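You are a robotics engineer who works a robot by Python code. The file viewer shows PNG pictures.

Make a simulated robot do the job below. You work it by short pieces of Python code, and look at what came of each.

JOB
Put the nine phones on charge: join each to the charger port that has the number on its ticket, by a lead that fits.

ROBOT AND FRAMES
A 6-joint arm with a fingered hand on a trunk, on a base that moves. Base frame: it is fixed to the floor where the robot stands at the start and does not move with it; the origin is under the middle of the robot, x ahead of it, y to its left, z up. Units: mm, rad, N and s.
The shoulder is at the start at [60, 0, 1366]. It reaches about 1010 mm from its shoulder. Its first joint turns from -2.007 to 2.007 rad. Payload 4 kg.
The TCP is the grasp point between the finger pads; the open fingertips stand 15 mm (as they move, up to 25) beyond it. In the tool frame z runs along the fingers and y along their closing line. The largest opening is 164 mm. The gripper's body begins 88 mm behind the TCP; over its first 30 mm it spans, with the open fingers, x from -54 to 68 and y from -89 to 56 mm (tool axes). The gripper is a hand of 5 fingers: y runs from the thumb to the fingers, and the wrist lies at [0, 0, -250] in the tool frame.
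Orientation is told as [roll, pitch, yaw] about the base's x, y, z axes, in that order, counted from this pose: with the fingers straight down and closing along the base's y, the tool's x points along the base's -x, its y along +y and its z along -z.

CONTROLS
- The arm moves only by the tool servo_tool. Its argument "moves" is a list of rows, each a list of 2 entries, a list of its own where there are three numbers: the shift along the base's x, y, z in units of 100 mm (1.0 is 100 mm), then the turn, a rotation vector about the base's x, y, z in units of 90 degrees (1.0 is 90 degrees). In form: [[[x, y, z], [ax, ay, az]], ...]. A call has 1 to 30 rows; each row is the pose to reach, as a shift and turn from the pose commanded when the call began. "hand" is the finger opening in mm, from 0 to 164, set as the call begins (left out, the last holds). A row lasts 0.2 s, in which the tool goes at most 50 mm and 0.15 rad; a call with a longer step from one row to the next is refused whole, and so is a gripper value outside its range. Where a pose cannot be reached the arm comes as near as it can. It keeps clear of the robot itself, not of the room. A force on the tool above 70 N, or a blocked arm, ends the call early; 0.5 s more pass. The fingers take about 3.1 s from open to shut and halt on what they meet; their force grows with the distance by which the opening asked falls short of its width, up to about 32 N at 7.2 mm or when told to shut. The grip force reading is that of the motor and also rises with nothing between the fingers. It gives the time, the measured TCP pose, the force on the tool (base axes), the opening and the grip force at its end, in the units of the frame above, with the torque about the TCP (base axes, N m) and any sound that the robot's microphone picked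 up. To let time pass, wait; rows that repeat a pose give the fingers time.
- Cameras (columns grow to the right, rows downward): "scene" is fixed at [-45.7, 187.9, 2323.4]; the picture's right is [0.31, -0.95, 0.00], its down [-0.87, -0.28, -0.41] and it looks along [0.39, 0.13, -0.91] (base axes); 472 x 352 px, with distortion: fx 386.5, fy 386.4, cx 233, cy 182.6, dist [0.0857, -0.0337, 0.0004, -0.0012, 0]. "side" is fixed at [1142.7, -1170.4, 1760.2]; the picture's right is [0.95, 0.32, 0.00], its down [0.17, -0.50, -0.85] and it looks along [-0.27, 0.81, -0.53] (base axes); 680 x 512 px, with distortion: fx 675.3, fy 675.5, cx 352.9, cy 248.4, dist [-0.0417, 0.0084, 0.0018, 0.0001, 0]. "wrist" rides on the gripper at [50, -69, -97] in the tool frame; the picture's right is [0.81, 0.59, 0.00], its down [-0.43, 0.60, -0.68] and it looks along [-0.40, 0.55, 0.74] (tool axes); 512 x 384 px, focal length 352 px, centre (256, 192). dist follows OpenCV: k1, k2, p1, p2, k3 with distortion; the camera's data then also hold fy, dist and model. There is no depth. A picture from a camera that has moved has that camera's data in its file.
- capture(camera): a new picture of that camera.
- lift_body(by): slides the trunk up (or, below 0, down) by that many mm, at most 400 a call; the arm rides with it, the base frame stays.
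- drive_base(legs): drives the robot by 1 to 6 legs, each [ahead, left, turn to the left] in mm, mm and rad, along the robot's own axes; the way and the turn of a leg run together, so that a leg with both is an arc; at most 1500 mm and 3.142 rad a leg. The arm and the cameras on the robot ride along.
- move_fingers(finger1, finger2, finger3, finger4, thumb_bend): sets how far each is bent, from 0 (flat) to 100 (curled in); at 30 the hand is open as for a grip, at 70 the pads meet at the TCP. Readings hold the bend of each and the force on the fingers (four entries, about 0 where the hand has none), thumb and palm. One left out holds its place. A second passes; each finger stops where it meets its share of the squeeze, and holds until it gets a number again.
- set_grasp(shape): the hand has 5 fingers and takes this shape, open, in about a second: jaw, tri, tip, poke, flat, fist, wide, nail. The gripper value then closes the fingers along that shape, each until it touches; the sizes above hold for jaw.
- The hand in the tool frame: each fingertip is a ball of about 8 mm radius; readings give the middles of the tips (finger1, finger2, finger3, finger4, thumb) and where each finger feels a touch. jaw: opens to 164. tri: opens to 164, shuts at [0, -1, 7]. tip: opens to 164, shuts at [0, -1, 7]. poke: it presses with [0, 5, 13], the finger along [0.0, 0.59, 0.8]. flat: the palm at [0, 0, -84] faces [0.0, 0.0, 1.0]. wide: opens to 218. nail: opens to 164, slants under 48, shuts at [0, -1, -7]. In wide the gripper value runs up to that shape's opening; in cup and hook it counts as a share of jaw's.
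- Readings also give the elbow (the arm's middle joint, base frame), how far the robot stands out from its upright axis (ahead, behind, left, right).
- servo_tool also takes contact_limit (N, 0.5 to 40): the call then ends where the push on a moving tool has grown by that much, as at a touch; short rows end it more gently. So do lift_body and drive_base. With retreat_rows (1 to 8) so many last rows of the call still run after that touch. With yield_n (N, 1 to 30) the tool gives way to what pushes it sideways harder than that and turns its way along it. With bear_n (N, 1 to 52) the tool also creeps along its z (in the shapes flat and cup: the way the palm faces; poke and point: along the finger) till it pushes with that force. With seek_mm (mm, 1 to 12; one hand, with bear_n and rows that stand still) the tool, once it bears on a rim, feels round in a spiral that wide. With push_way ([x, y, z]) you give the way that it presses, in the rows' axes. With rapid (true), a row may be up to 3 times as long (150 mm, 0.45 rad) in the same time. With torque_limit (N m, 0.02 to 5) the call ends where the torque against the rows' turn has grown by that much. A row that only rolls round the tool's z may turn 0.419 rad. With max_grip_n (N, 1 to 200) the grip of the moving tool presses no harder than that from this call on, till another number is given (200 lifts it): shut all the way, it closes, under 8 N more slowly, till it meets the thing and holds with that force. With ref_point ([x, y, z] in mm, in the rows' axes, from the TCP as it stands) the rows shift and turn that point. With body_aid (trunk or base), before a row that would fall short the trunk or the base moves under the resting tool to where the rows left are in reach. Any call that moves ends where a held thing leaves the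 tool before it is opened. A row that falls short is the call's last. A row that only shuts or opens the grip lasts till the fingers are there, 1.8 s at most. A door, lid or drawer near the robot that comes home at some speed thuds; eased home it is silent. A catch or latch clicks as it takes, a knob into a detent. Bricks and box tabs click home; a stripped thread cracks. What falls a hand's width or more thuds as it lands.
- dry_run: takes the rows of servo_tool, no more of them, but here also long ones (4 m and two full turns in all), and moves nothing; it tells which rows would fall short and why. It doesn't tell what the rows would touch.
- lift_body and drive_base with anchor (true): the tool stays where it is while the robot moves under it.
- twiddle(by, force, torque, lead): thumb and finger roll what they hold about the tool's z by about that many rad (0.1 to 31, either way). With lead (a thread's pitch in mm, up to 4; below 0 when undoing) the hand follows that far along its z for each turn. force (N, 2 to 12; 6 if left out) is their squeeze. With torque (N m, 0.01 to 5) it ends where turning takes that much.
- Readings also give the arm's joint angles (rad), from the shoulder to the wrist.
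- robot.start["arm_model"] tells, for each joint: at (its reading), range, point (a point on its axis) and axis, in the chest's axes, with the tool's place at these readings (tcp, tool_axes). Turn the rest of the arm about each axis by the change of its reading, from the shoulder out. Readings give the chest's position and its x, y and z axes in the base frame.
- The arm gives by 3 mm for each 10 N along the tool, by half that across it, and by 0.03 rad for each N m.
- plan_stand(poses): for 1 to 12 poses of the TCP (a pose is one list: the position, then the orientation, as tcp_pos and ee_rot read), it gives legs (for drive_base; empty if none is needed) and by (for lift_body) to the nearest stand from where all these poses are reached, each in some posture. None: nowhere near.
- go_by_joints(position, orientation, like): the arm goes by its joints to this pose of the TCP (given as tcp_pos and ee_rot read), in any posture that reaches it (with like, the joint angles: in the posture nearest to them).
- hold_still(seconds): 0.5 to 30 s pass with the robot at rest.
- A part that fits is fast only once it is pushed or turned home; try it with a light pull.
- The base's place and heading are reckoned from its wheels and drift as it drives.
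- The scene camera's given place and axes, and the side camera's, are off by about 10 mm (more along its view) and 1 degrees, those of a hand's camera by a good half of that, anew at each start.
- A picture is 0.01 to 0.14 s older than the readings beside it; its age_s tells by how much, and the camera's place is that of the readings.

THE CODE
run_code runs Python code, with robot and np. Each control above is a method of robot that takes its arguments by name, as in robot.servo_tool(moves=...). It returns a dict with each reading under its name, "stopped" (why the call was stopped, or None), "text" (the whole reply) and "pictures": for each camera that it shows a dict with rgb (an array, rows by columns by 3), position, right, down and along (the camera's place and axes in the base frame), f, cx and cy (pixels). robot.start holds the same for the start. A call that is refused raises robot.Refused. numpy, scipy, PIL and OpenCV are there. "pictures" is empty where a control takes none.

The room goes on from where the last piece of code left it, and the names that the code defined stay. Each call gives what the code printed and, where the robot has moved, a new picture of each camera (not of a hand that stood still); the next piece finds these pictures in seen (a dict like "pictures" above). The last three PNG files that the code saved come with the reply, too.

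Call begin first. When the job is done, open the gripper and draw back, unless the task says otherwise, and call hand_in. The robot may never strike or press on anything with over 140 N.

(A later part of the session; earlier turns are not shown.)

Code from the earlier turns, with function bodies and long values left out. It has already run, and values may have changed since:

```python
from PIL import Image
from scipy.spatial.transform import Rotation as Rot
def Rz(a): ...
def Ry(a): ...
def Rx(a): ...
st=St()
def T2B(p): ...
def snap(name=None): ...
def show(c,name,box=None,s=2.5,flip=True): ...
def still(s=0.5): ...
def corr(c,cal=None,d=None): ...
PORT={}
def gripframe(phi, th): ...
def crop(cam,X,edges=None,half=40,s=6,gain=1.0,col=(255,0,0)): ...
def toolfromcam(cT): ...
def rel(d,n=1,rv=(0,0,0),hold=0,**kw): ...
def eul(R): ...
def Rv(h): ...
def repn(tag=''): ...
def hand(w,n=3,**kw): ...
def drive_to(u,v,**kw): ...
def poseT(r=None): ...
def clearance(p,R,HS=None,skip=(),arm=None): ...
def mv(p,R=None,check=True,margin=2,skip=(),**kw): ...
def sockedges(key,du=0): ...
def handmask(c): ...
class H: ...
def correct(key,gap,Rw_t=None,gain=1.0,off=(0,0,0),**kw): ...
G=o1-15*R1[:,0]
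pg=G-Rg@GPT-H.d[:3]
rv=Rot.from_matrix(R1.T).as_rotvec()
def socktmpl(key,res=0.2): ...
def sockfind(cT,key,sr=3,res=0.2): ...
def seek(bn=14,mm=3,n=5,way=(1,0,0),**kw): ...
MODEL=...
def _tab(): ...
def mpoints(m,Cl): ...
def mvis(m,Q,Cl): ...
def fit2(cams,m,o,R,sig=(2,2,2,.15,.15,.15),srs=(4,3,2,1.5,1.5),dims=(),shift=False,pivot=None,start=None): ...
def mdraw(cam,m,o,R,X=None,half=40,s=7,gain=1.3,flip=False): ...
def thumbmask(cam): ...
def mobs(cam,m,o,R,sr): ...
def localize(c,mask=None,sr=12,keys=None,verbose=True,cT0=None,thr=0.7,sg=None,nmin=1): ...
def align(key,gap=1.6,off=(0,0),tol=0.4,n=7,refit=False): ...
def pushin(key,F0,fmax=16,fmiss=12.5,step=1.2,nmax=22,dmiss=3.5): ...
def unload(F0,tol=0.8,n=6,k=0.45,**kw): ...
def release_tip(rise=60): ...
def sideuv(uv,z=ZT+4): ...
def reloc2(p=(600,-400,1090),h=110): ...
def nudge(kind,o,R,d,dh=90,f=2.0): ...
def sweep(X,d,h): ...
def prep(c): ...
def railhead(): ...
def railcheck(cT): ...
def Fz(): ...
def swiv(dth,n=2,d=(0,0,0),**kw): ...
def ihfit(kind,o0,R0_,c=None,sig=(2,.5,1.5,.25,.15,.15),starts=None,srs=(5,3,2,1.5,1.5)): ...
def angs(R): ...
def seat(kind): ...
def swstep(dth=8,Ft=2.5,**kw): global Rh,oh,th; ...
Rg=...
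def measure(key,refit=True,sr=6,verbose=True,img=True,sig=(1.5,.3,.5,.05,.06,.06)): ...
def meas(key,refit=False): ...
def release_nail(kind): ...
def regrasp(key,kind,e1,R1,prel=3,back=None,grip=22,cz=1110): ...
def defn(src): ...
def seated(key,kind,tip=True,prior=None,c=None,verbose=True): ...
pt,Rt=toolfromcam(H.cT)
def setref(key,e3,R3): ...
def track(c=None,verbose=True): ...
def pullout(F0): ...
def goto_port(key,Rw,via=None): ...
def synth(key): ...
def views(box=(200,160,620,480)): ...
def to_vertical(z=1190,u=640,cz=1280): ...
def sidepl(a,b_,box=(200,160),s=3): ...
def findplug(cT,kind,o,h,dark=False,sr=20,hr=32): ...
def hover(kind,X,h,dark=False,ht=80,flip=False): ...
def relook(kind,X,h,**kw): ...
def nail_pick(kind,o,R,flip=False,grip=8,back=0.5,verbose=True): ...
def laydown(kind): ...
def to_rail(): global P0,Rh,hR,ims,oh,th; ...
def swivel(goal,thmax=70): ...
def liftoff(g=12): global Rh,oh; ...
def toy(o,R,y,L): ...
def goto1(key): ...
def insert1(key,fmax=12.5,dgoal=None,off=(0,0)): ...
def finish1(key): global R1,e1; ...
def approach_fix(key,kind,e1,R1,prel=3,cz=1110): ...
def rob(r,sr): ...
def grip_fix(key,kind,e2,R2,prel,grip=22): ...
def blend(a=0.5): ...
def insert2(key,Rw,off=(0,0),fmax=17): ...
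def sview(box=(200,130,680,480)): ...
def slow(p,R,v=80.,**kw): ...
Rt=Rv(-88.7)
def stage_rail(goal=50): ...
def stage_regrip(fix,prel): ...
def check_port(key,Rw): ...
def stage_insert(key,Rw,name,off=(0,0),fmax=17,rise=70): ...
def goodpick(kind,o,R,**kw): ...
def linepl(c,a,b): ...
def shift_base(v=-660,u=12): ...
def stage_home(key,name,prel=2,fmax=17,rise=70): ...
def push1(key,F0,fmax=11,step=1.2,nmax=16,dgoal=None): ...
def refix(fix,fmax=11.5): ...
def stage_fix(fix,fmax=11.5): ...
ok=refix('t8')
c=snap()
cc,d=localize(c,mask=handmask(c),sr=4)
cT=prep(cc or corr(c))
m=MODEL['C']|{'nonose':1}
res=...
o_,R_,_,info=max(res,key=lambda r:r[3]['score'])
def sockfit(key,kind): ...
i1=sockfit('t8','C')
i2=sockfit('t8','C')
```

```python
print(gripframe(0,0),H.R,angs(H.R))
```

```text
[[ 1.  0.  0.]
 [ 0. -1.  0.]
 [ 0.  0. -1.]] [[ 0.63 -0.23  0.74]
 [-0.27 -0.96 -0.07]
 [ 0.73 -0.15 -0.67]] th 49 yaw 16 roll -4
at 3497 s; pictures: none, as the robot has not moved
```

```python
Rstd=gripframe(0,55)@Rz(np.radians(5))@Rx(np.radians(-16)); print(angs(Rstd))
if 'roll -' not in angs(Rstd): Rstd=gripframe(0,55)@Rz(np.radians(5))@Rx(np.radians(16)); print(angs(Rstd))
hand(21,5,max_grip_n=200)
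c=snap(); cc,d=localize(c,mask=handmask(c),sr=4,verbose=False); pt,Rt=toolfromcam(cc)
Rg=Rz(np.radians(-4))@Ry(np.radians(4))@Rstd.T; M=np.array([3.8,-0.8,-7.7]); G=PORT['t8']+[-17.2,1.8,2.8]
pg=G-Rg@M; rv=Rot.from_matrix(Rg@Rt.T).as_rotvec(); print((pg-pt).round(1),np.degrees(rv).round(1),clearance(pg,Rg))
rel(pg-pt,6,rv=rv,hold=3,contact_limit=2); still(0.5); repn(); i1=sockfit('t8','C'); show(snap(),'w.png',s=2); Image.fromarray(i1).save('ih.png')
```

```text
th 55 yaw 5 roll -16
Traceback (most recent call last):
  File "code255", line 4, in <module>
    c=snap(); cc,d=localize(c,mask=handmask(c),sr=4,verbose=False); pt,Rt=toolfromcam(cc)
                                                                          ~~~~~~~~~~~^^^^
  File "code22", line 13, in toolfromcam
    R=camR(cT).T@CRt; return cT['position']-R@CPt,R
      ~~~~^^^^
  File "code2", line 7, in camR
    def camR(c): return np.array([c['right'],c['down'],c['along']],float)
                                  ~^^^^^^^^^
TypeError: 'NoneType' object is not subscriptable
at 3499 s; pictures: scene, wrist, side
```

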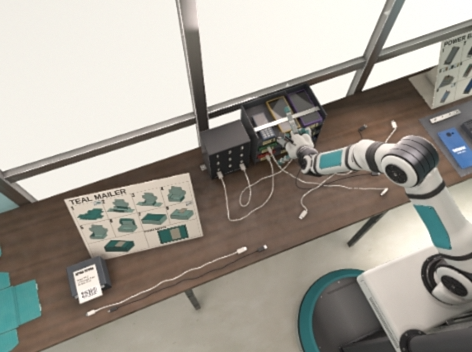

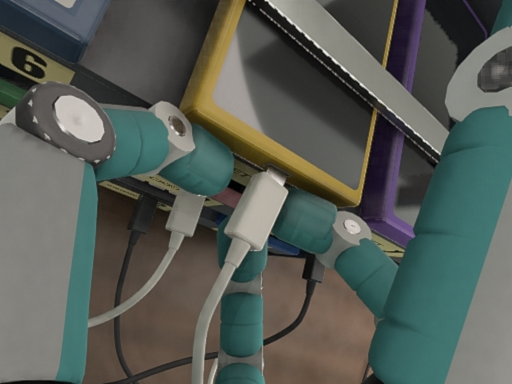

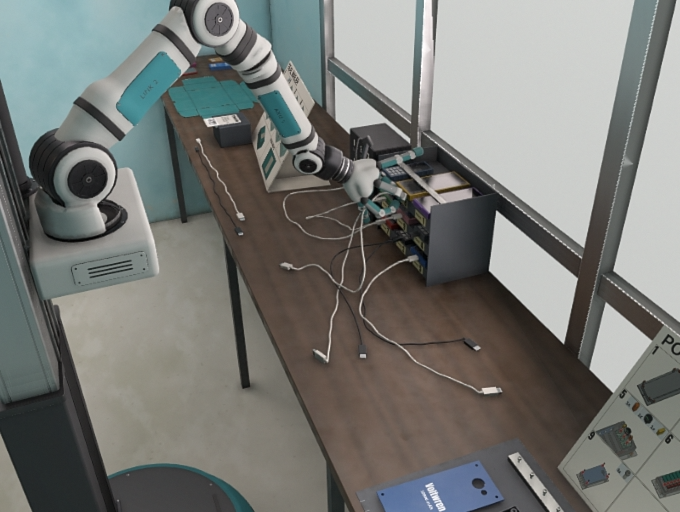

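```python
def camnow():
    c=snap(); cT0=corr(c)
    if H.d is not None: cT0=dict(cT0); cT0['position']=cT0['position']+H.d[:3]
    cc,d=localize(c,mask=handmask(c),sr=4,cT0=cT0,verbose=False); return prep(cc or cT0),cc is not None
def sockfit(key,kind):
    cT,okl=camnow(); m=MODEL[kind]
    res=[fit2([cT],m|{'nonose':1},PORT[key]-[4,0,0],np.eye(3),sig=(2,.6,.6,.1,.2,.2),pivot=[0,0,0],start=[du,0,0,0,a,b],srs=(4,3,2,1.5)) for du in(-2,0,2) for a in(-.3,-.12,0,.15) for b in(-.2,0,.15)]
    o_,R_,_,info=max(res,key=lambda r:r[3]['score']); print('  fit',(o_-PORT[key]).round(1),eul(R_).round(1),info['score'],okl); H.so,H.sR,H.cT=o_,R_,cT
    return mdraw(cT,m,o_,R_,X=o_-R_[:,0]*10,half=50,s=6,gain=2.0 if H.dark else 1.0)
print(H.d); repn(); i1=sockfit('t8','C'); i0=crop(H.cT,PORT['t8']-[8,0,0],sockedges('t8'),50,6,1.5); Image.fromarray(np.hstack([i0,i1])).save('ih.png')
```

```text
[ 0.13  2.34 -0.85 -0.    0.    0.01]
 p [ 762.18 -344.2  1017.84] w 21.0 gf 0.0 ff [0.1, 0.0, 0.1, 0.1, 0.0, 0.0] F [ 0.01 -0.05 -0.08] tips [11.6, 15.0, -7.7] [-11.4, 15.1, -6.3] [0.1, -19.3, -7.6] [] 
  fit [-4.3  1.7 -0.9] [ -0.9   0.1 -12.5] 39.1 False
at 3499 s; pictures: ih.png
```

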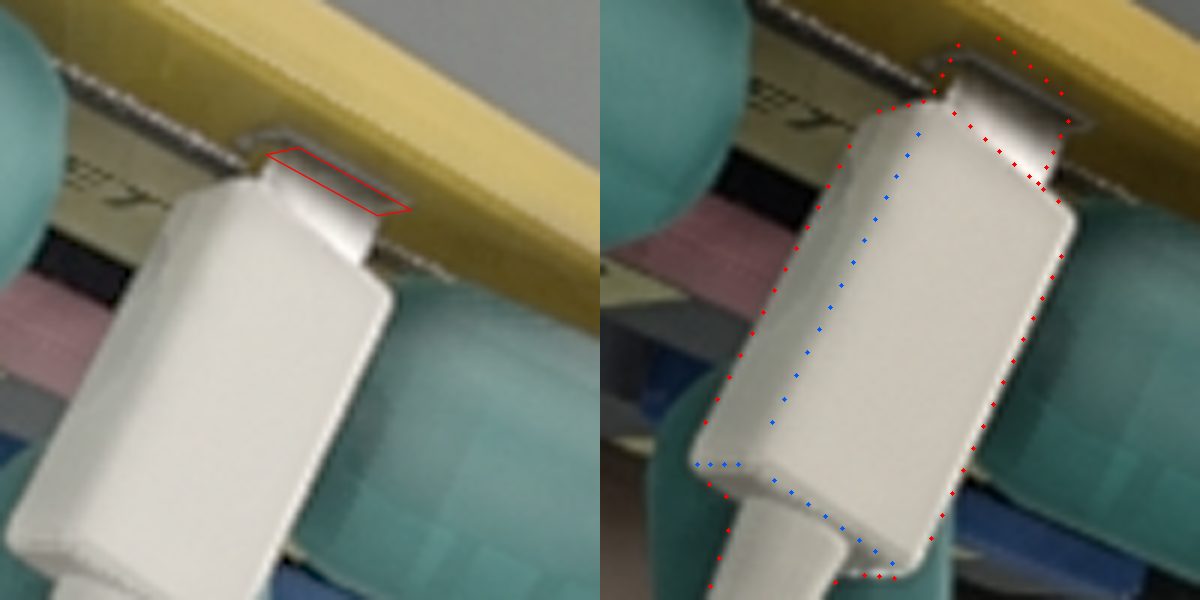

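```python
pt,Rt=toolfromcam(H.cT); Rg=Rz(np.radians(-9))@Rstd.T; M=np.array([3.8,-0.8,-7.7]); G=H.so-13.5*H.sR[:,0]+[0,0,-0.8]
pg=G-Rg@M; rv=Rot.from_matrix(Rg@Rt.T).as_rotvec(); print((pg-pt).round(1),np.degrees(rv).round(1),clearance(pg,Rg))
rel(pg-pt,6,rv=rv,hold=3,contact_limit=2); still(0.5); repn(); i1=sockfit('t8','C'); pt,Rt=toolfromcam(H.cT); print('in tool',(Rt.T@(H.so-pt)).round(1),angs(Rt.T@H.sR)); Image.fromarray(i1).save('ih.png')
```

```text
[-6.9  1.2  7. ] [8.8 1.8 1.7] (6.8, 'rack', 'thumb_bend.2')
 p [ 755.14 -341.88 1025.34] w 21.0 gf 0.2 ff [0.0, 0.0, 0.1, 0.0, 0.0, 0.0] F [ 0.07 -0.2  -0.13] tips [11.6, 15.0, -7.7] [-11.4, 15.1, -6.3] [0.1, -19.3, -7.6] [] 
  fit [-5.5  0.6  0.2] [-1.4  0.4 -8.8] 49.5 True
in tool [11.9 -0.5  3.1] th 56 yaw 5 roll -18
at 3501 s; pictures: scene, wrist, side, ih.png
```

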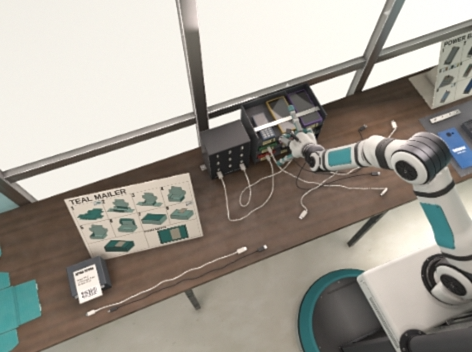

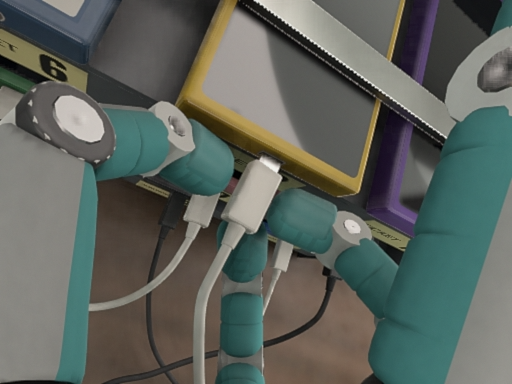

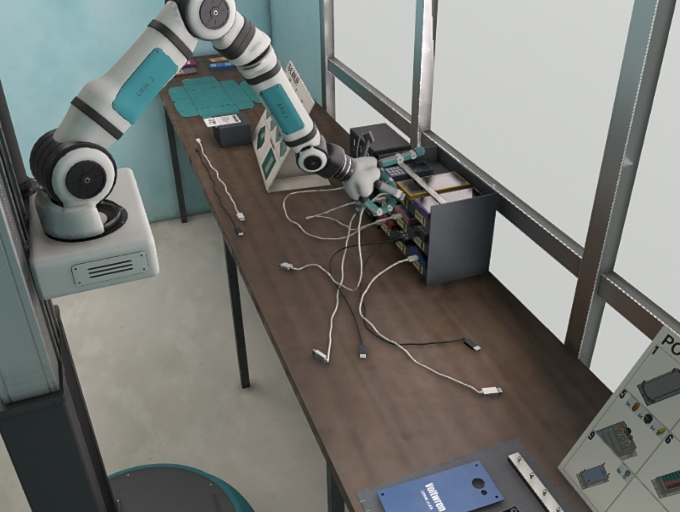

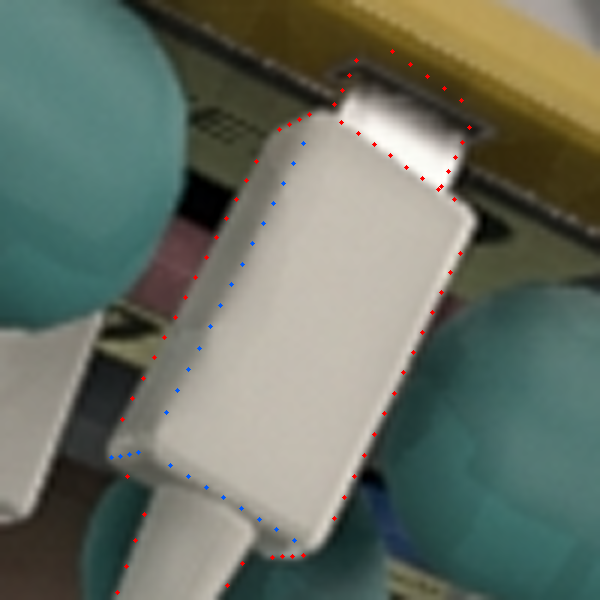

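```python
H.F0=Fz(); rel([0,0,0],1,hold=7,hand=0,max_grip_n=4); repn(); i1=sockfit('t8','C'); rel([0,0,0],1,hold=3,max_grip_n=8); rel([0,0,0],1,hold=3,max_grip_n=12); repn(); i2=sockfit('t8','C')
pt,Rt=toolfromcam(H.cT); H.o,H.R=Rt.T@(H.so-pt),Rt.T@H.sR; print('in tool',H.o.round(1),angs(H.R)); Image.fromarray(np.hstack([i1,i2])).save('ih.png')
```

```text
p [ 755.11 -342.24 1025.54] w 8.0 gf 3.8 ff [0.0, 5.0, 1.6, 0.0, 3.4, 0.0] F [-0.07 -0.89  0.3 ] tips [7.8, 12.1, -6.5] [-6.3, 7.6, -8.6] [0.3, -12.1, -7.7] [[8.7, 6.5, -1.1], [-1.4, 7.5, -10.6], [1.9, -6.2, -8.7]] 
  fit [-5.4  0.2 -0.1] [ 1.6 -1.2 -6.5] 31.5 True
 p [ 754.49 -341.73 1025.94] w 7.3 gf 12.3 ff [0.1, 9.9, 4.1, 0.0, 10.3, 0.0] F [ 0.08 -1.57  2.05] tips [8.3, 12.6, -5.3] [-5.2, 7.0, -7.7] [-0.4, -10.5, -8.4] [[7.8, 6.6, -1.0], [-1.1, 6.3, -10.8], [4.2, -6.3, -4.0]] 
  fit [-5.4  0.4  0. ] [ 2.  -0.6 -5.3] 31.3 True
in tool [11.6 -0.3  3.3] th 56 yaw 9 roll -14
at 3505 s; pictures: scene, wrist, side, ih.png
```

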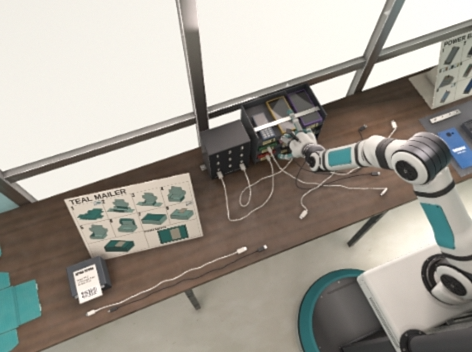

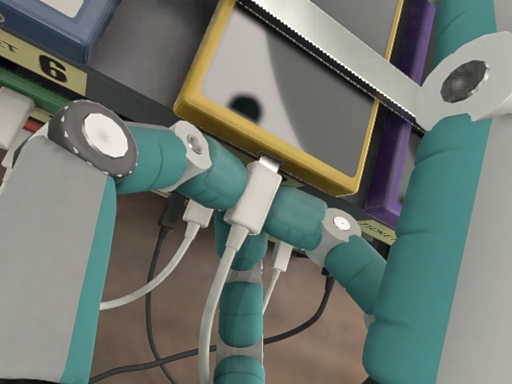

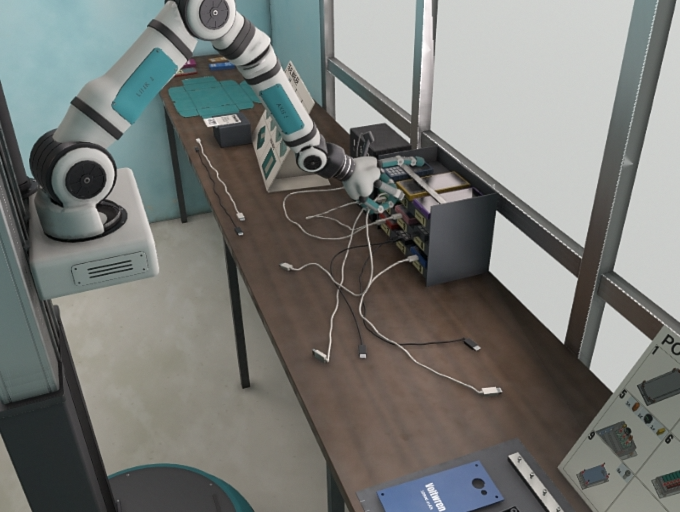

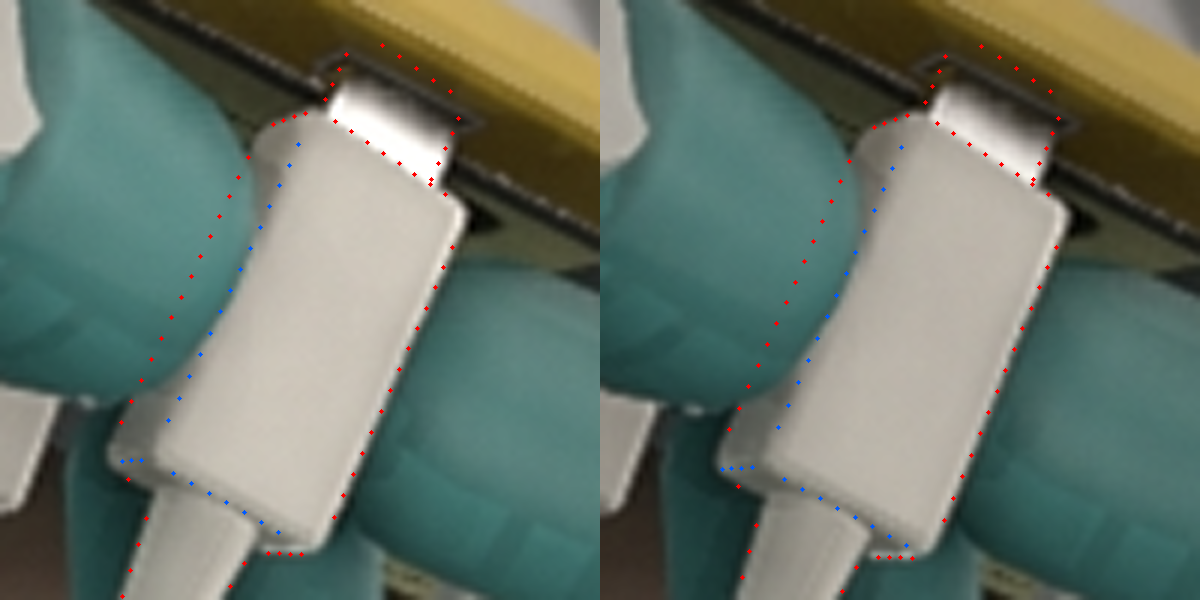

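```python
tip=H.so+H.sR[:,0]*7; rel([0.5,-0.3,0.5],2,rv=[0,0,np.radians(3.5)],hold=3,ref_point=[float(x) for x in T2B(tip-pt)]); measure('t8',sr=4,img=False)
e,F=push1('t8',H.F0,fmax=13.3,nmax=14); Image.fromarray(np.hstack(H.ims[:1]+H.ims[-3:])).save('ih.png'); repn()
```

```text
loc ['td6'] rms 0.0 d [0.53 0.21 0.14] [ 0. -0. -0.]
  ih [12.22 -0.95  2.83] th 54 yaw 12 roll -14 68 30.0
  tip-socket [1.86 0.41 0.54] eul [ 1.72 -3.14  0.72]
   push 1.9,0.2,-0.3|2,0,0|-3.3,1.6,1.8  2.0,-0.2,-0.8|3,3,-1|-4.8,0.5,2.0  2.1,-0.4,-0.6|2,2,-4|-4.3,1.9,1.4  3.1,-0.3,-2.2|2,3,-4|-5.4,2.1,0.9  3.1,-0.4,-1.9|2,3,-5|-7.1,1.8,0.6  2.5,-0.9,0.1|2,3,-6|-7.7,1.6,0.2  2.7,-0.8,0.0|2,3,-6|-9.1,1.5,0.3  3.0,-0.7,-1.0|2,3,-7|-10.4,0.7,0.5
 p [ 760.28 -340.54 1025.64] w 8.4 gf 11.8 ff [0.0, 12.7, 4.6, 0.0, 12.0, 0.0] F [-10.38   0.48   0.33] tips [5.2, 12.7, -9.8] [-5.8, 4.1, -9.6] [-0.3, -9.7, -9.3] [[4.1, 8.0, -8.1], [-0.9, 3.8, -12.6], [2.0, -4.5, -7.4]]
at 3514 s; pictures: scene, wrist, side, ih.png
```

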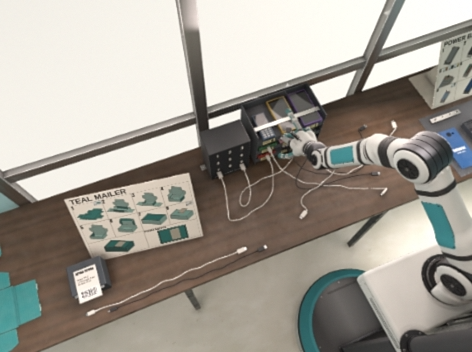

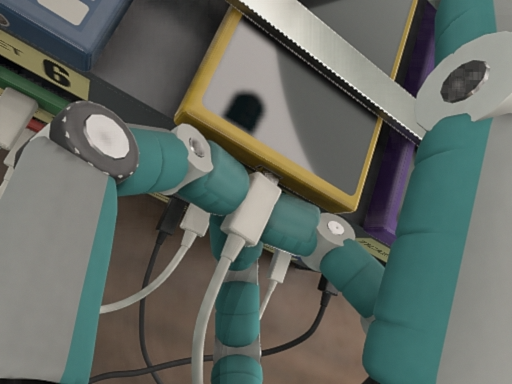

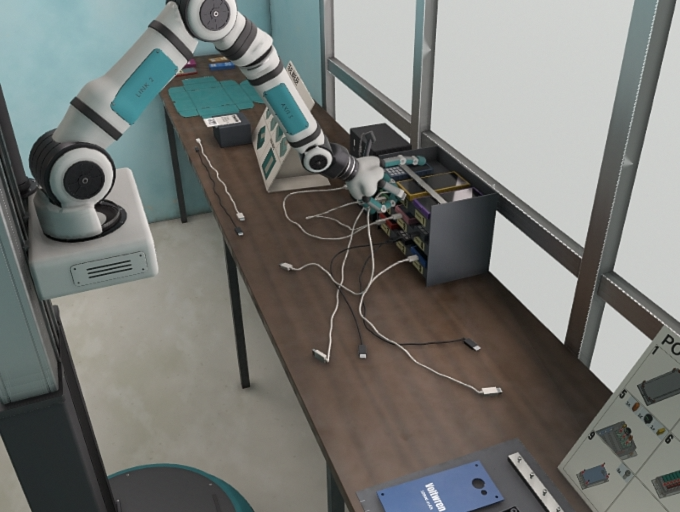

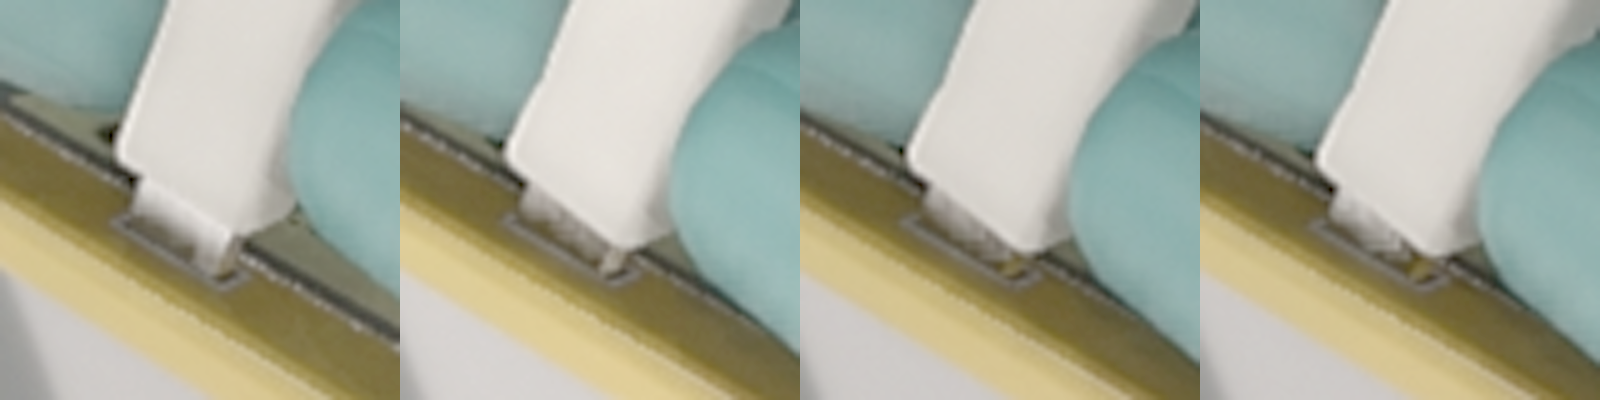

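```python
ims=[]
for d in ([0,-1.5,0],[0.8,-0.8,0],[1.0,0,0],[1.0,0,0]):
    rel(d,1,hold=3); F=Fz()-H.F0; ims.append(sockfit('t8','C')); print(F.round(1),st.r['finger forces'][:5])
    if F[0]<-13.5 or (H.so-PORT['t8'])[0]>-1.8: break
Image.fromarray(np.hstack(ims[-3:])).save('ih.png')
```

```text
fit [-4.1  0.3 -0.2] [ 2.2  4.6 -7.5] 34.4 True
[-10.7   2.9   0.4] [0.1, 12.3, 4.6, 0.1, 14.3]
  fit [-4.4 -0.1  0.6] [ 1.7  5.3 -6.7] 34.3 True
[-11.1   4.   -0.9] [0.0, 11.7, 4.5, 0.0, 14.5]
  fit [-4.4 -0.1  0.5] [ 1.9  5.3 -6.6] 38.5 True
[-11.4   4.8   0.3] [0.1, 11.7, 4.5, 0.0, 14.8]
  fit [-4.1 -0.1  0.5] [ 1.2  4.6 -7. ] 34.9 True
[-12.5   4.    0.2] [0.0, 12.5, 4.6, 0.0, 14.2]
at 3517 s; pictures: scene, wrist, side, ih.png
```

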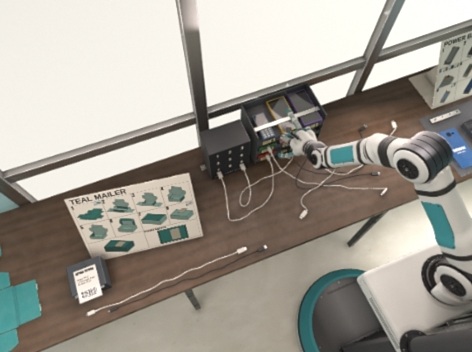

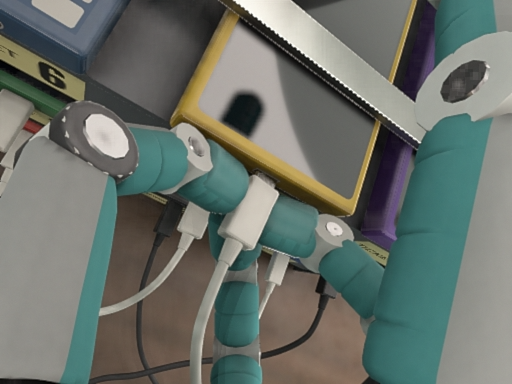

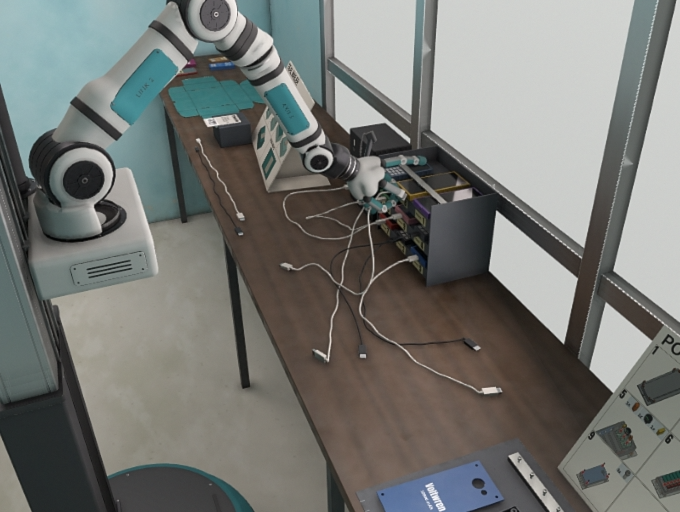

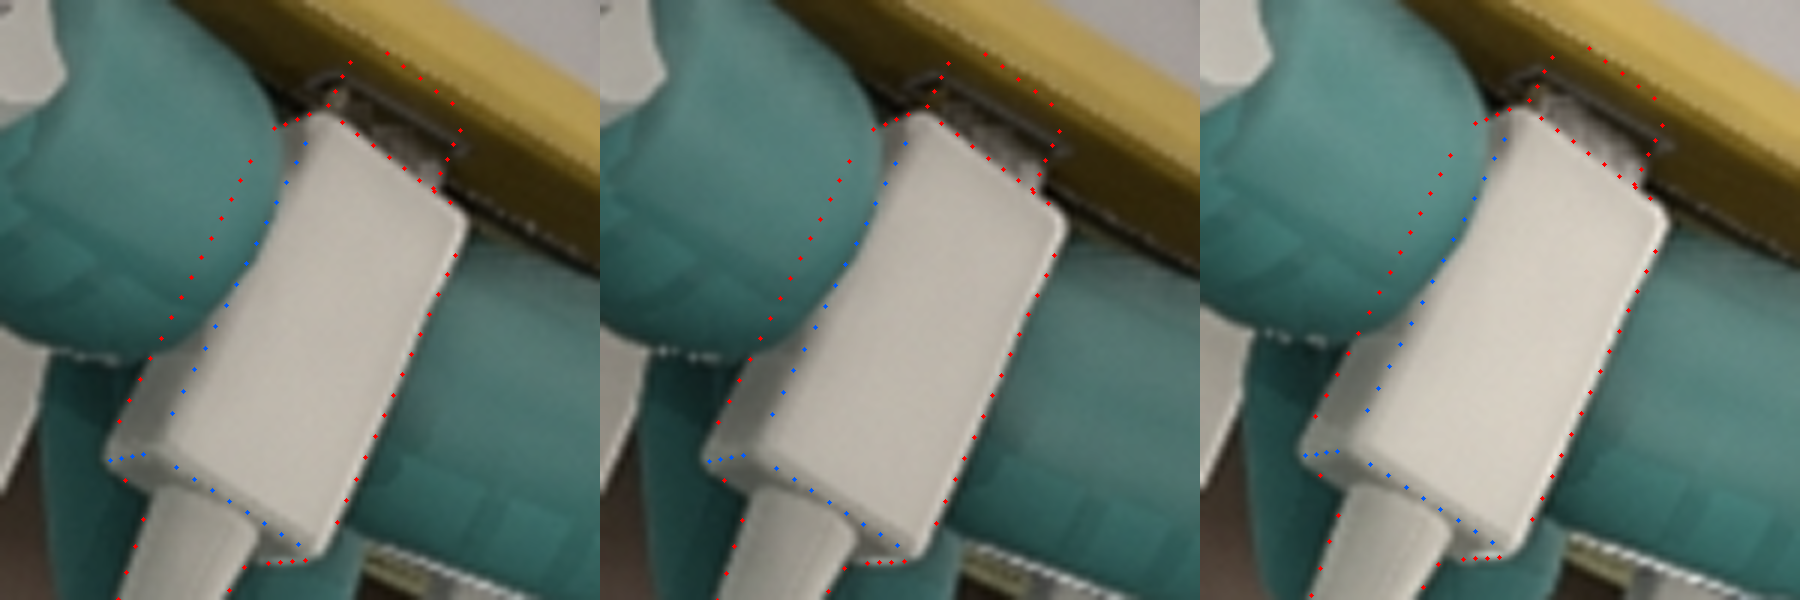

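```python
print(unload(H.F0,tol=0.8,n=8)); release_nail('C'); e1,R1=seated('t8','C',tip=False); im0=H.sim
approach_fix('t8','C',np.array([-3.5,0,0]),Rz(np.radians(-3)),2); Image.fromarray(np.hstack([im0,H.sim])).save('ih.png'); show(H.cT,'w.png',s=2)
```

```text
[0.44 0.11 0.1 ]
  seated t8 [-3.72 -0.58  0.22] [-0.1  6.2 -2.9] 81 0.32 50.7 
  base [   8.05 -662.7     0.06] 
  seated t8 [-1.89  0.15  0.15] [-0.6  4.  -2.6] 66 0.54 33.4 
  q [-0.649, 0.675, 0.0, 1.805, 0.82, -1.044, 2.683]
at 3549 s; pictures: scene, wrist, side, ih.png, w.png
```

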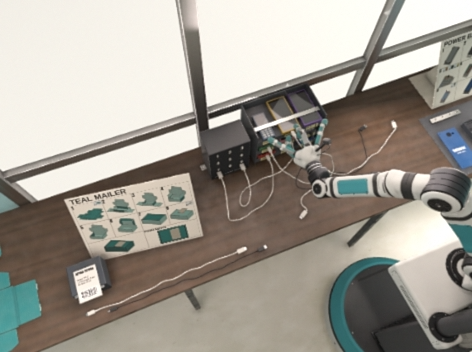

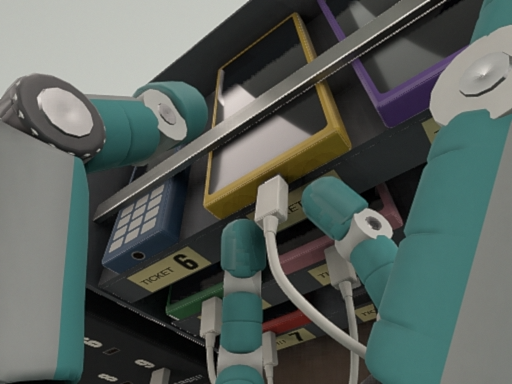

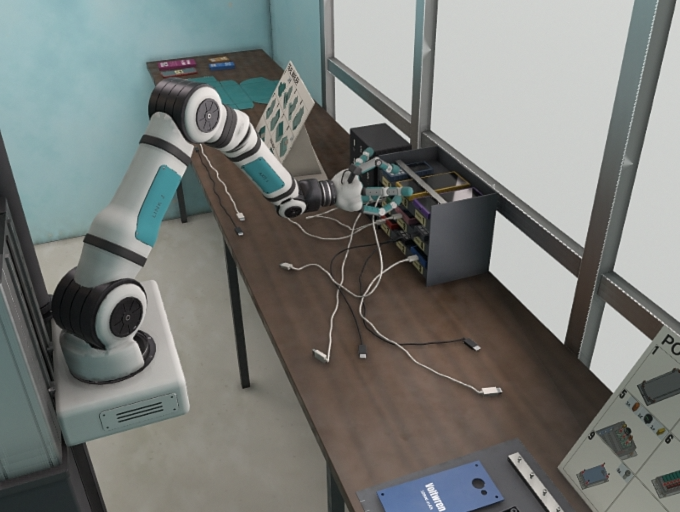

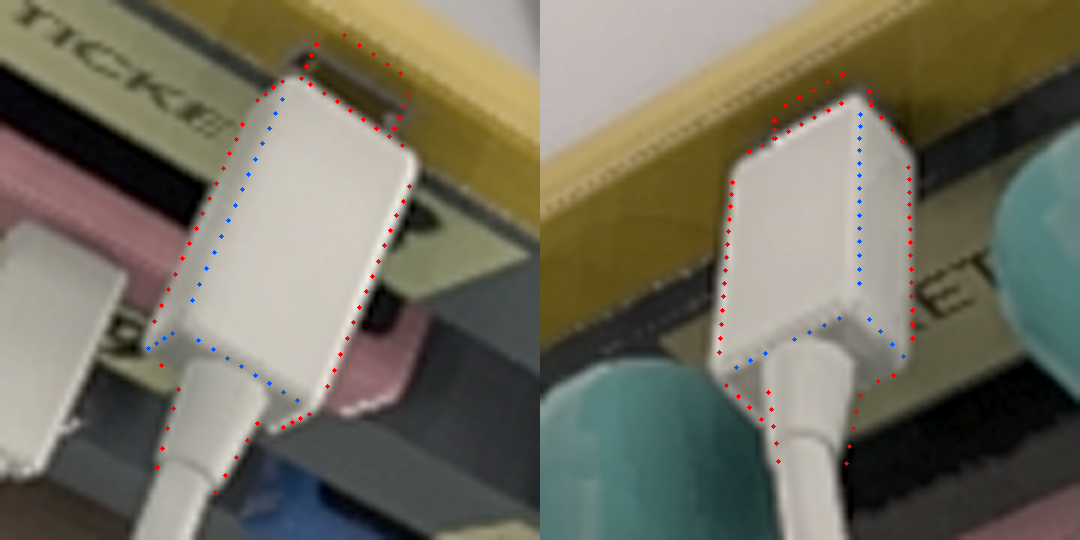

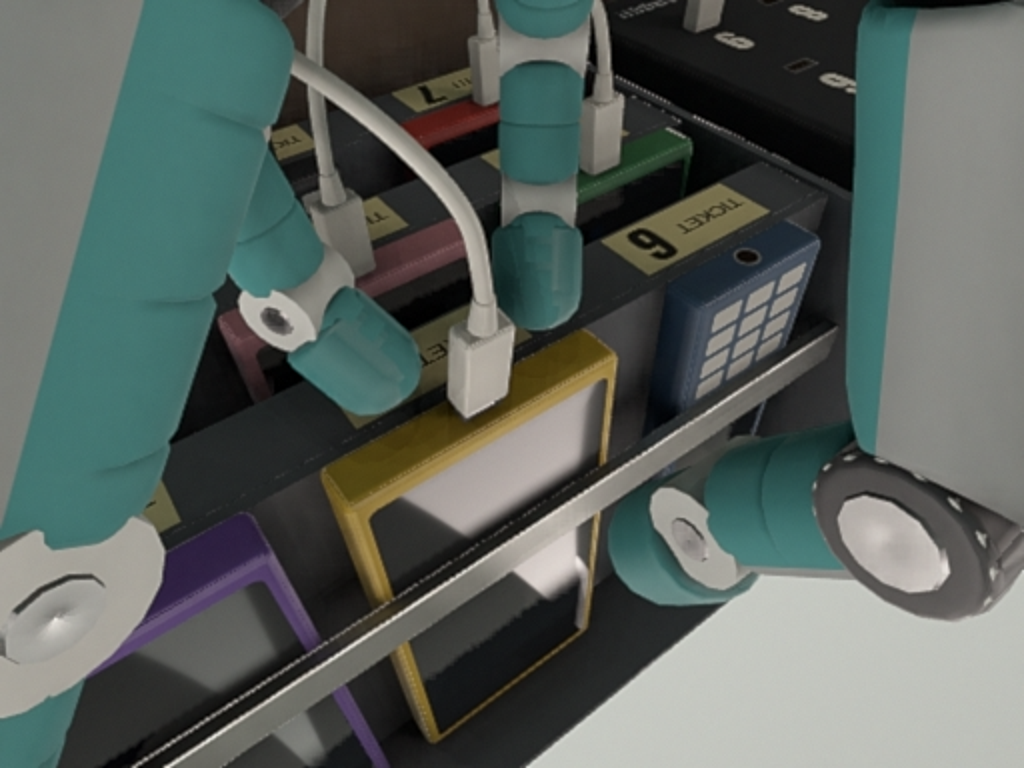

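```python
print(stage_home('t8','L1')); sc=sview()
```

```text
seated t8 [-2.16 -0.    0.22] [ 0.1  4.5 -3.9] 81 0.41 43.4 
  seated t8 [-2.91 -0.2   0.1 ] [-1.   0.6 -4. ] 61 0.57 25.4 
  grip err [ 0.3 -1.1 -0.5] F [-0.   0.3  0.2]
  gripped p [ 745.26 -343.5  1033.97] w 0.9 gf 22.3 ff [0.0, 16.8, 16.9, 0.0, 23.6, 0.0] F [-1.92  0.39  0.32] tips [6.9, 7.9, 7.3] [-6.7, 7.4, 6.9] [0.0, -9.3, 7.0] [[4.2, 5.8, 7.3], [-4.0, 4.6, 6.3], [0.2, -4.4, 6.9]] 
  seated t8 [-3.89  0.15  0.14] [-1.7 -1.7 -6.6] 38 0.59 17.3 NO LOC
  inhand [ 0.59 -1.68 20.36] [7.9 4.5 0.6]
  start [ 3.1 -0.7  0.4]
   push 3.3,-0.6,0.2|-3.5,-0.0,0.5  3.4,-0.6,0.2|-5.7,0.5,0.7  2.8,-3.1,-2.5|-8.0,-0.1,0.5  5.2,-1.8,-0.9|-9.6,0.1,0.1  5.8,-1.8,-0.8|-11.6,0.3,0.1  6.9,-3.3,-2.1|-9.4,0.2,-0.3  7.4,-3.8,-2.5|-12.0,0.0,0.8  7.5,-3.7,-2.3|-12.8,-0.9,0.1  7.9,-3.9,-2.7|-14.6,-0.2,0.1  8.3,-4.0,-2.6|-17.0,-1.1,0.2  8.6,-4.2,-2.6|-18.7,-1.1,0.6
  track d [-2.08  0.04  0.59] [ 0.3 -2.3  3. ] 16.4 ref 17.2
[ 0.23 -0.02 -0.18]
  seated t8 [ 0.79 -0.03  0.08] [1.2 0.3 0.7] 53 0.43 35.6 
True
at 3588 s; pictures: scene, wrist, side, ih.png, side.png
```

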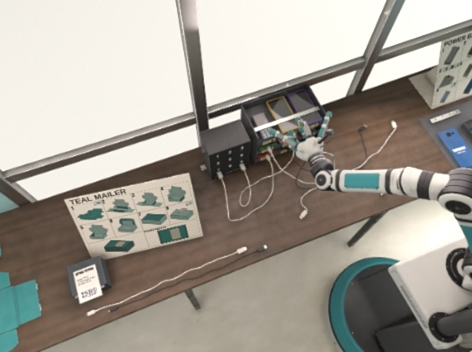

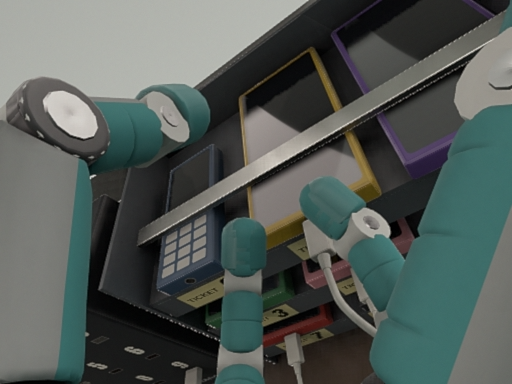

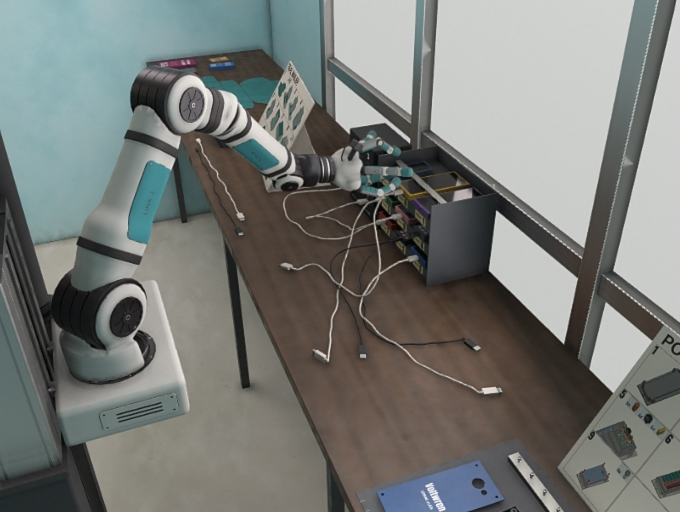

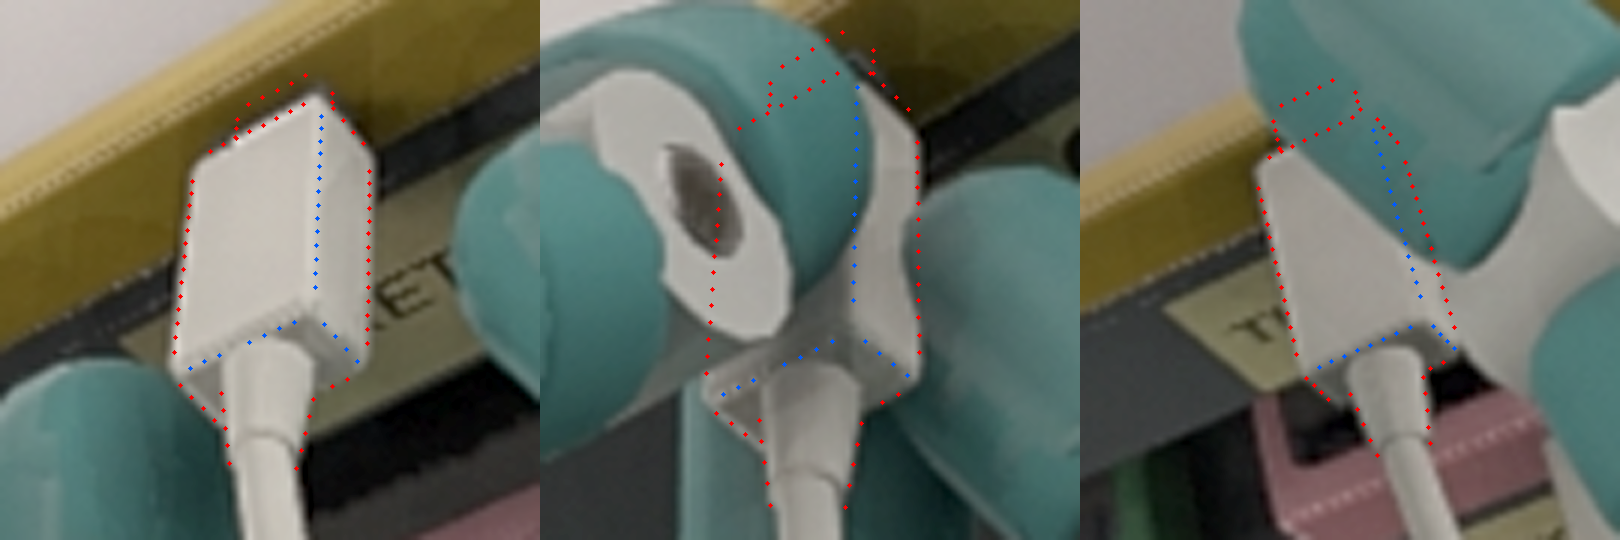

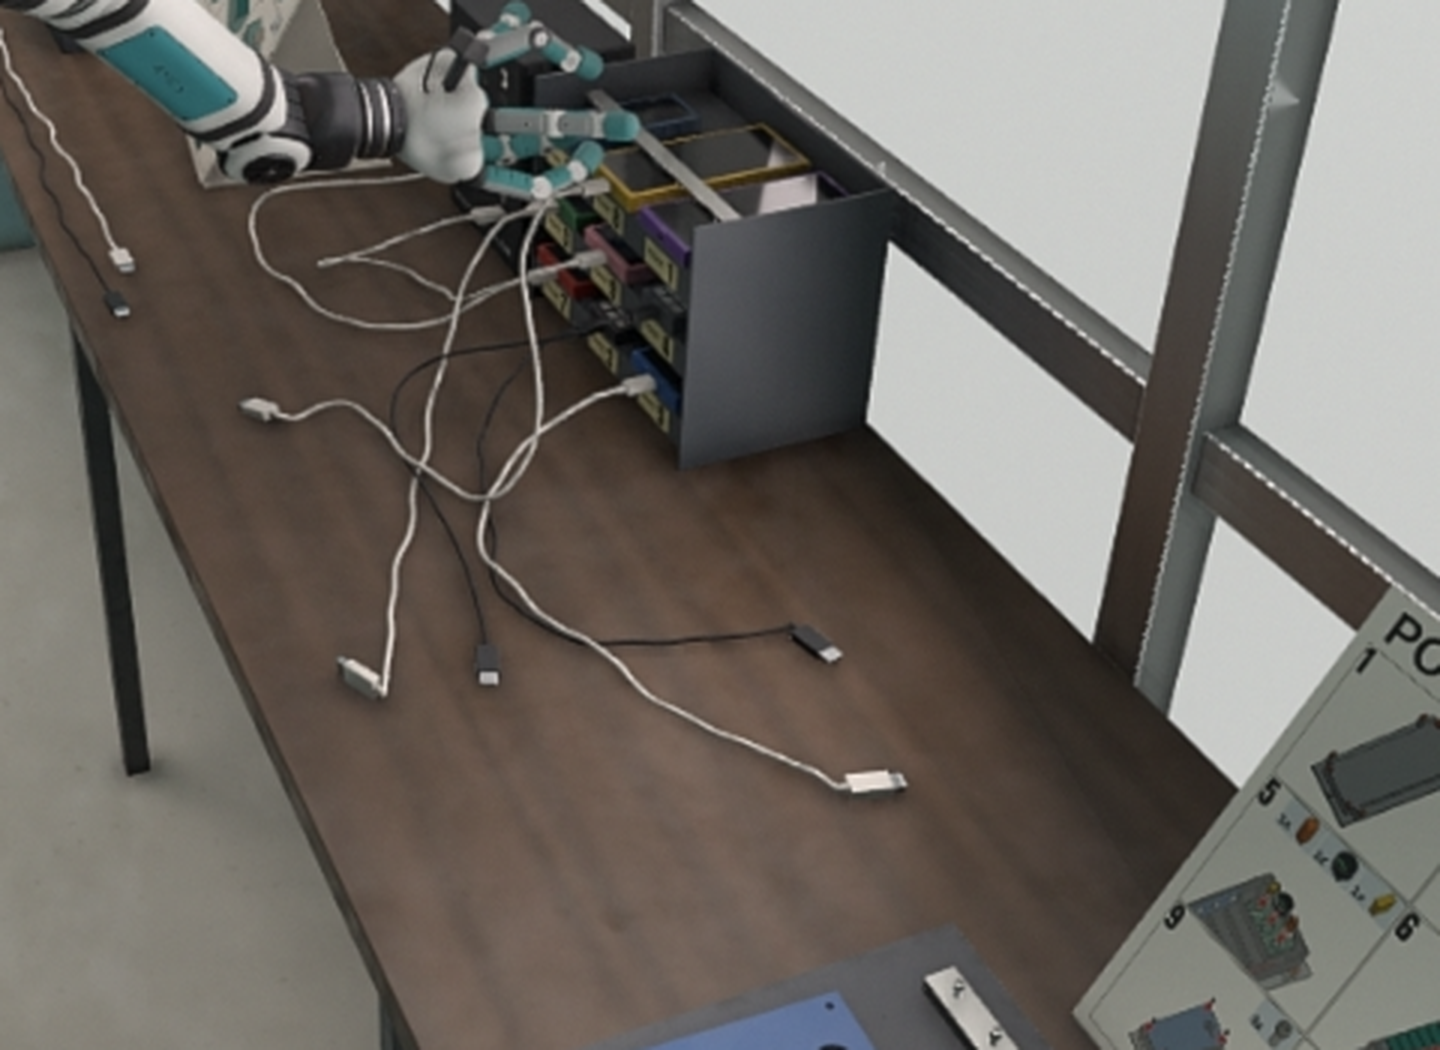

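```python
rel([-5,0,25],2,hold=1); to_vertical(); drive_to(15,-489); H.kind='A'; H.dark=False
X,h=sidepl((277,412),(238,407),box=(200,130)); print(X,h)
mv([500,-330,1080],Rv(100)); o,R=hover('A',X,h%360); Image.fromarray(H.im).save('ih.png'); show(H.cT,'w.png',s=2)
```

```text
vertical [0.01, 0.466, 0.0, 1.618, 0.0, 1.054, 1.569]
[ 485.97 -293.13  855.3 ] 145.69782932485865
plug [ 485.2 -280.2  855. ] 123.7 82 0.52 45.7
at 3612 s; pictures: scene, wrist, side, ih.png, w.png
```

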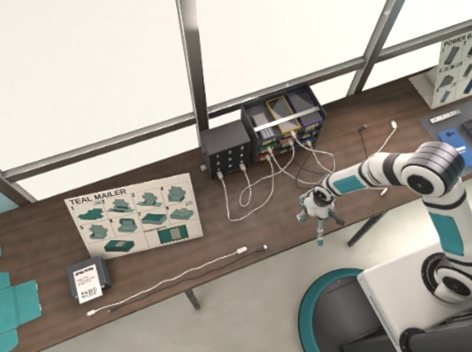

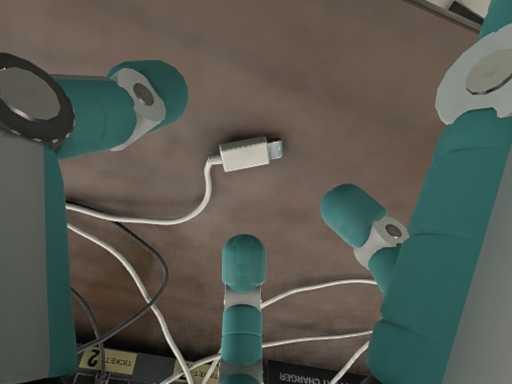

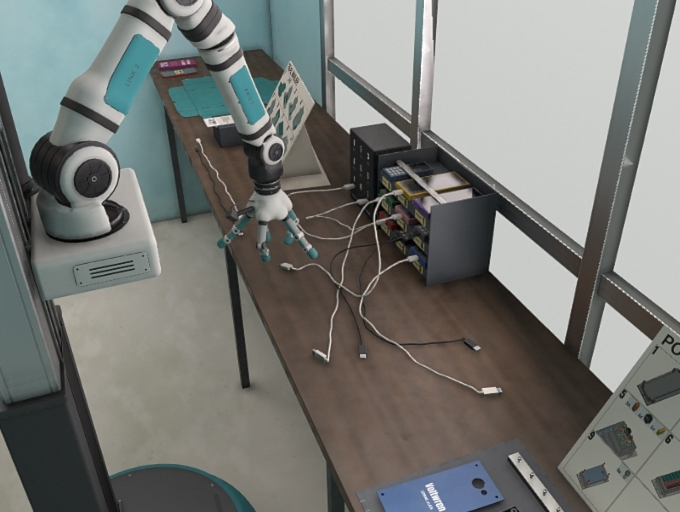

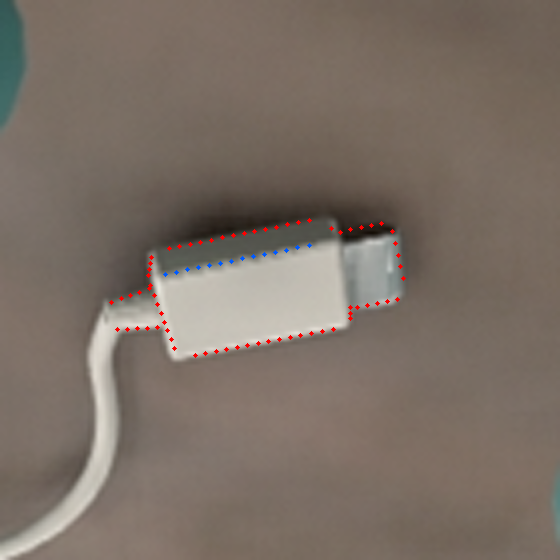

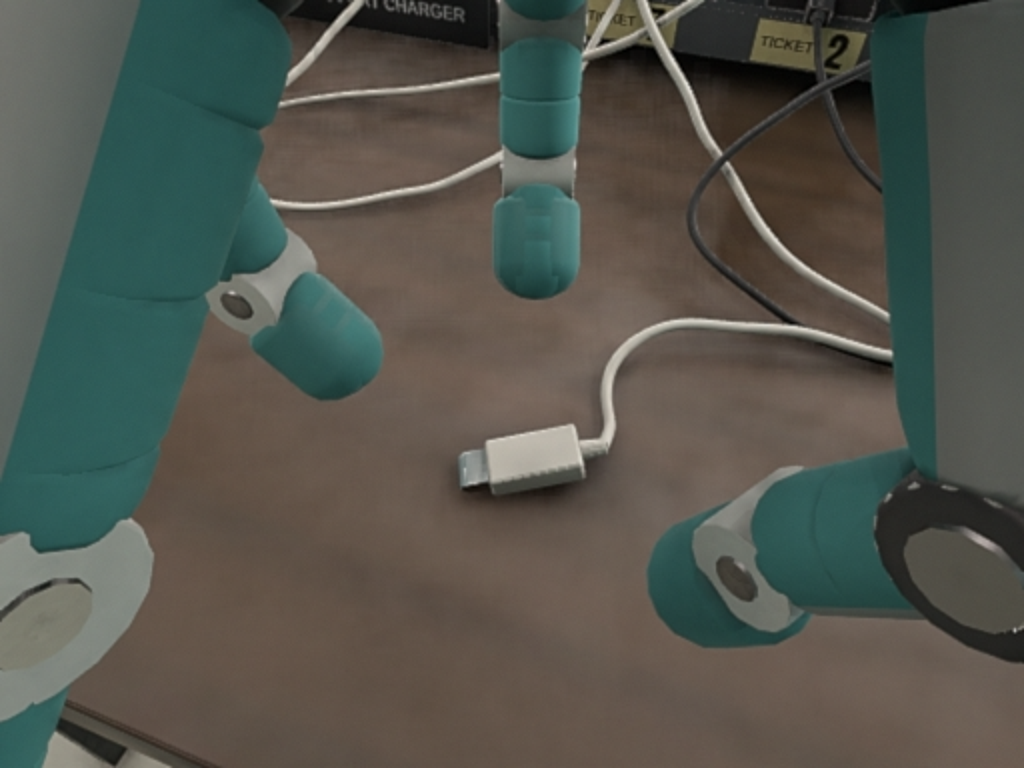

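```python
def taut(key,h,z=None,D0=470,lim=1.0,dmax=110):
    A0=PORT[key]-[34,0,0]; z=A0[2] if z is None else z; d=np.array([np.cos(np.radians(h)),np.sin(np.radians(h)),0])
    P=A0+d*np.sqrt(D0**2-(z-A0[2])**2); P[2]=z; slow(P,Rv(h),130); still(0.8); F0=Fz(); log=[]
    for i in range(int(dmax/5)):
        rel(d*5,1,hold=2); f=float((Fz()-F0)@-d); log.append(round(f,1))
        if f>lim: break
    print('  taut',log,'D',round(float(np.linalg.norm(poseT()[0]-A0)))); c=snap(); rel(-d*60,4,hold=1); return c
ok=goodpick('A',o,R,back=0.5,dh=8); print(ok)
if ok: slow([480,-280,980],Rv(135),130); c=taut('t8',140); show(c,'w.png',s=1.5)
```

```text
picked p [ 493.85 -289.45  875.77] w 15.9 gf 7.7 ff [0.0, 3.0, 3.8, 0.0, 6.7, 0.1] F [ 0.   -0.25  0.12] tips [8.9, 12.3, -8.2] [-9.8, 11.8, -7.7] [0.3, -15.8, -8.2] [[9.4, 6.4, -8.3], [-9.2, 6.2, -8.3], [0.4, -10.8, -8.0]] 
  in hand [16.1  0.  -4.8] th 12 yaw -3 roll 4 30.5
True
  taut [0.3, 0.2, 0.1, -0.0, -0.2, -0.0, 0.8, -0.2, 0.1, 0.2, 0.1, -0.7, -0.2, -0.3, 0.1, 0.2, 1.1] D 555
at 3643 s; pictures: scene, wrist, side, ih.png, w.png
```

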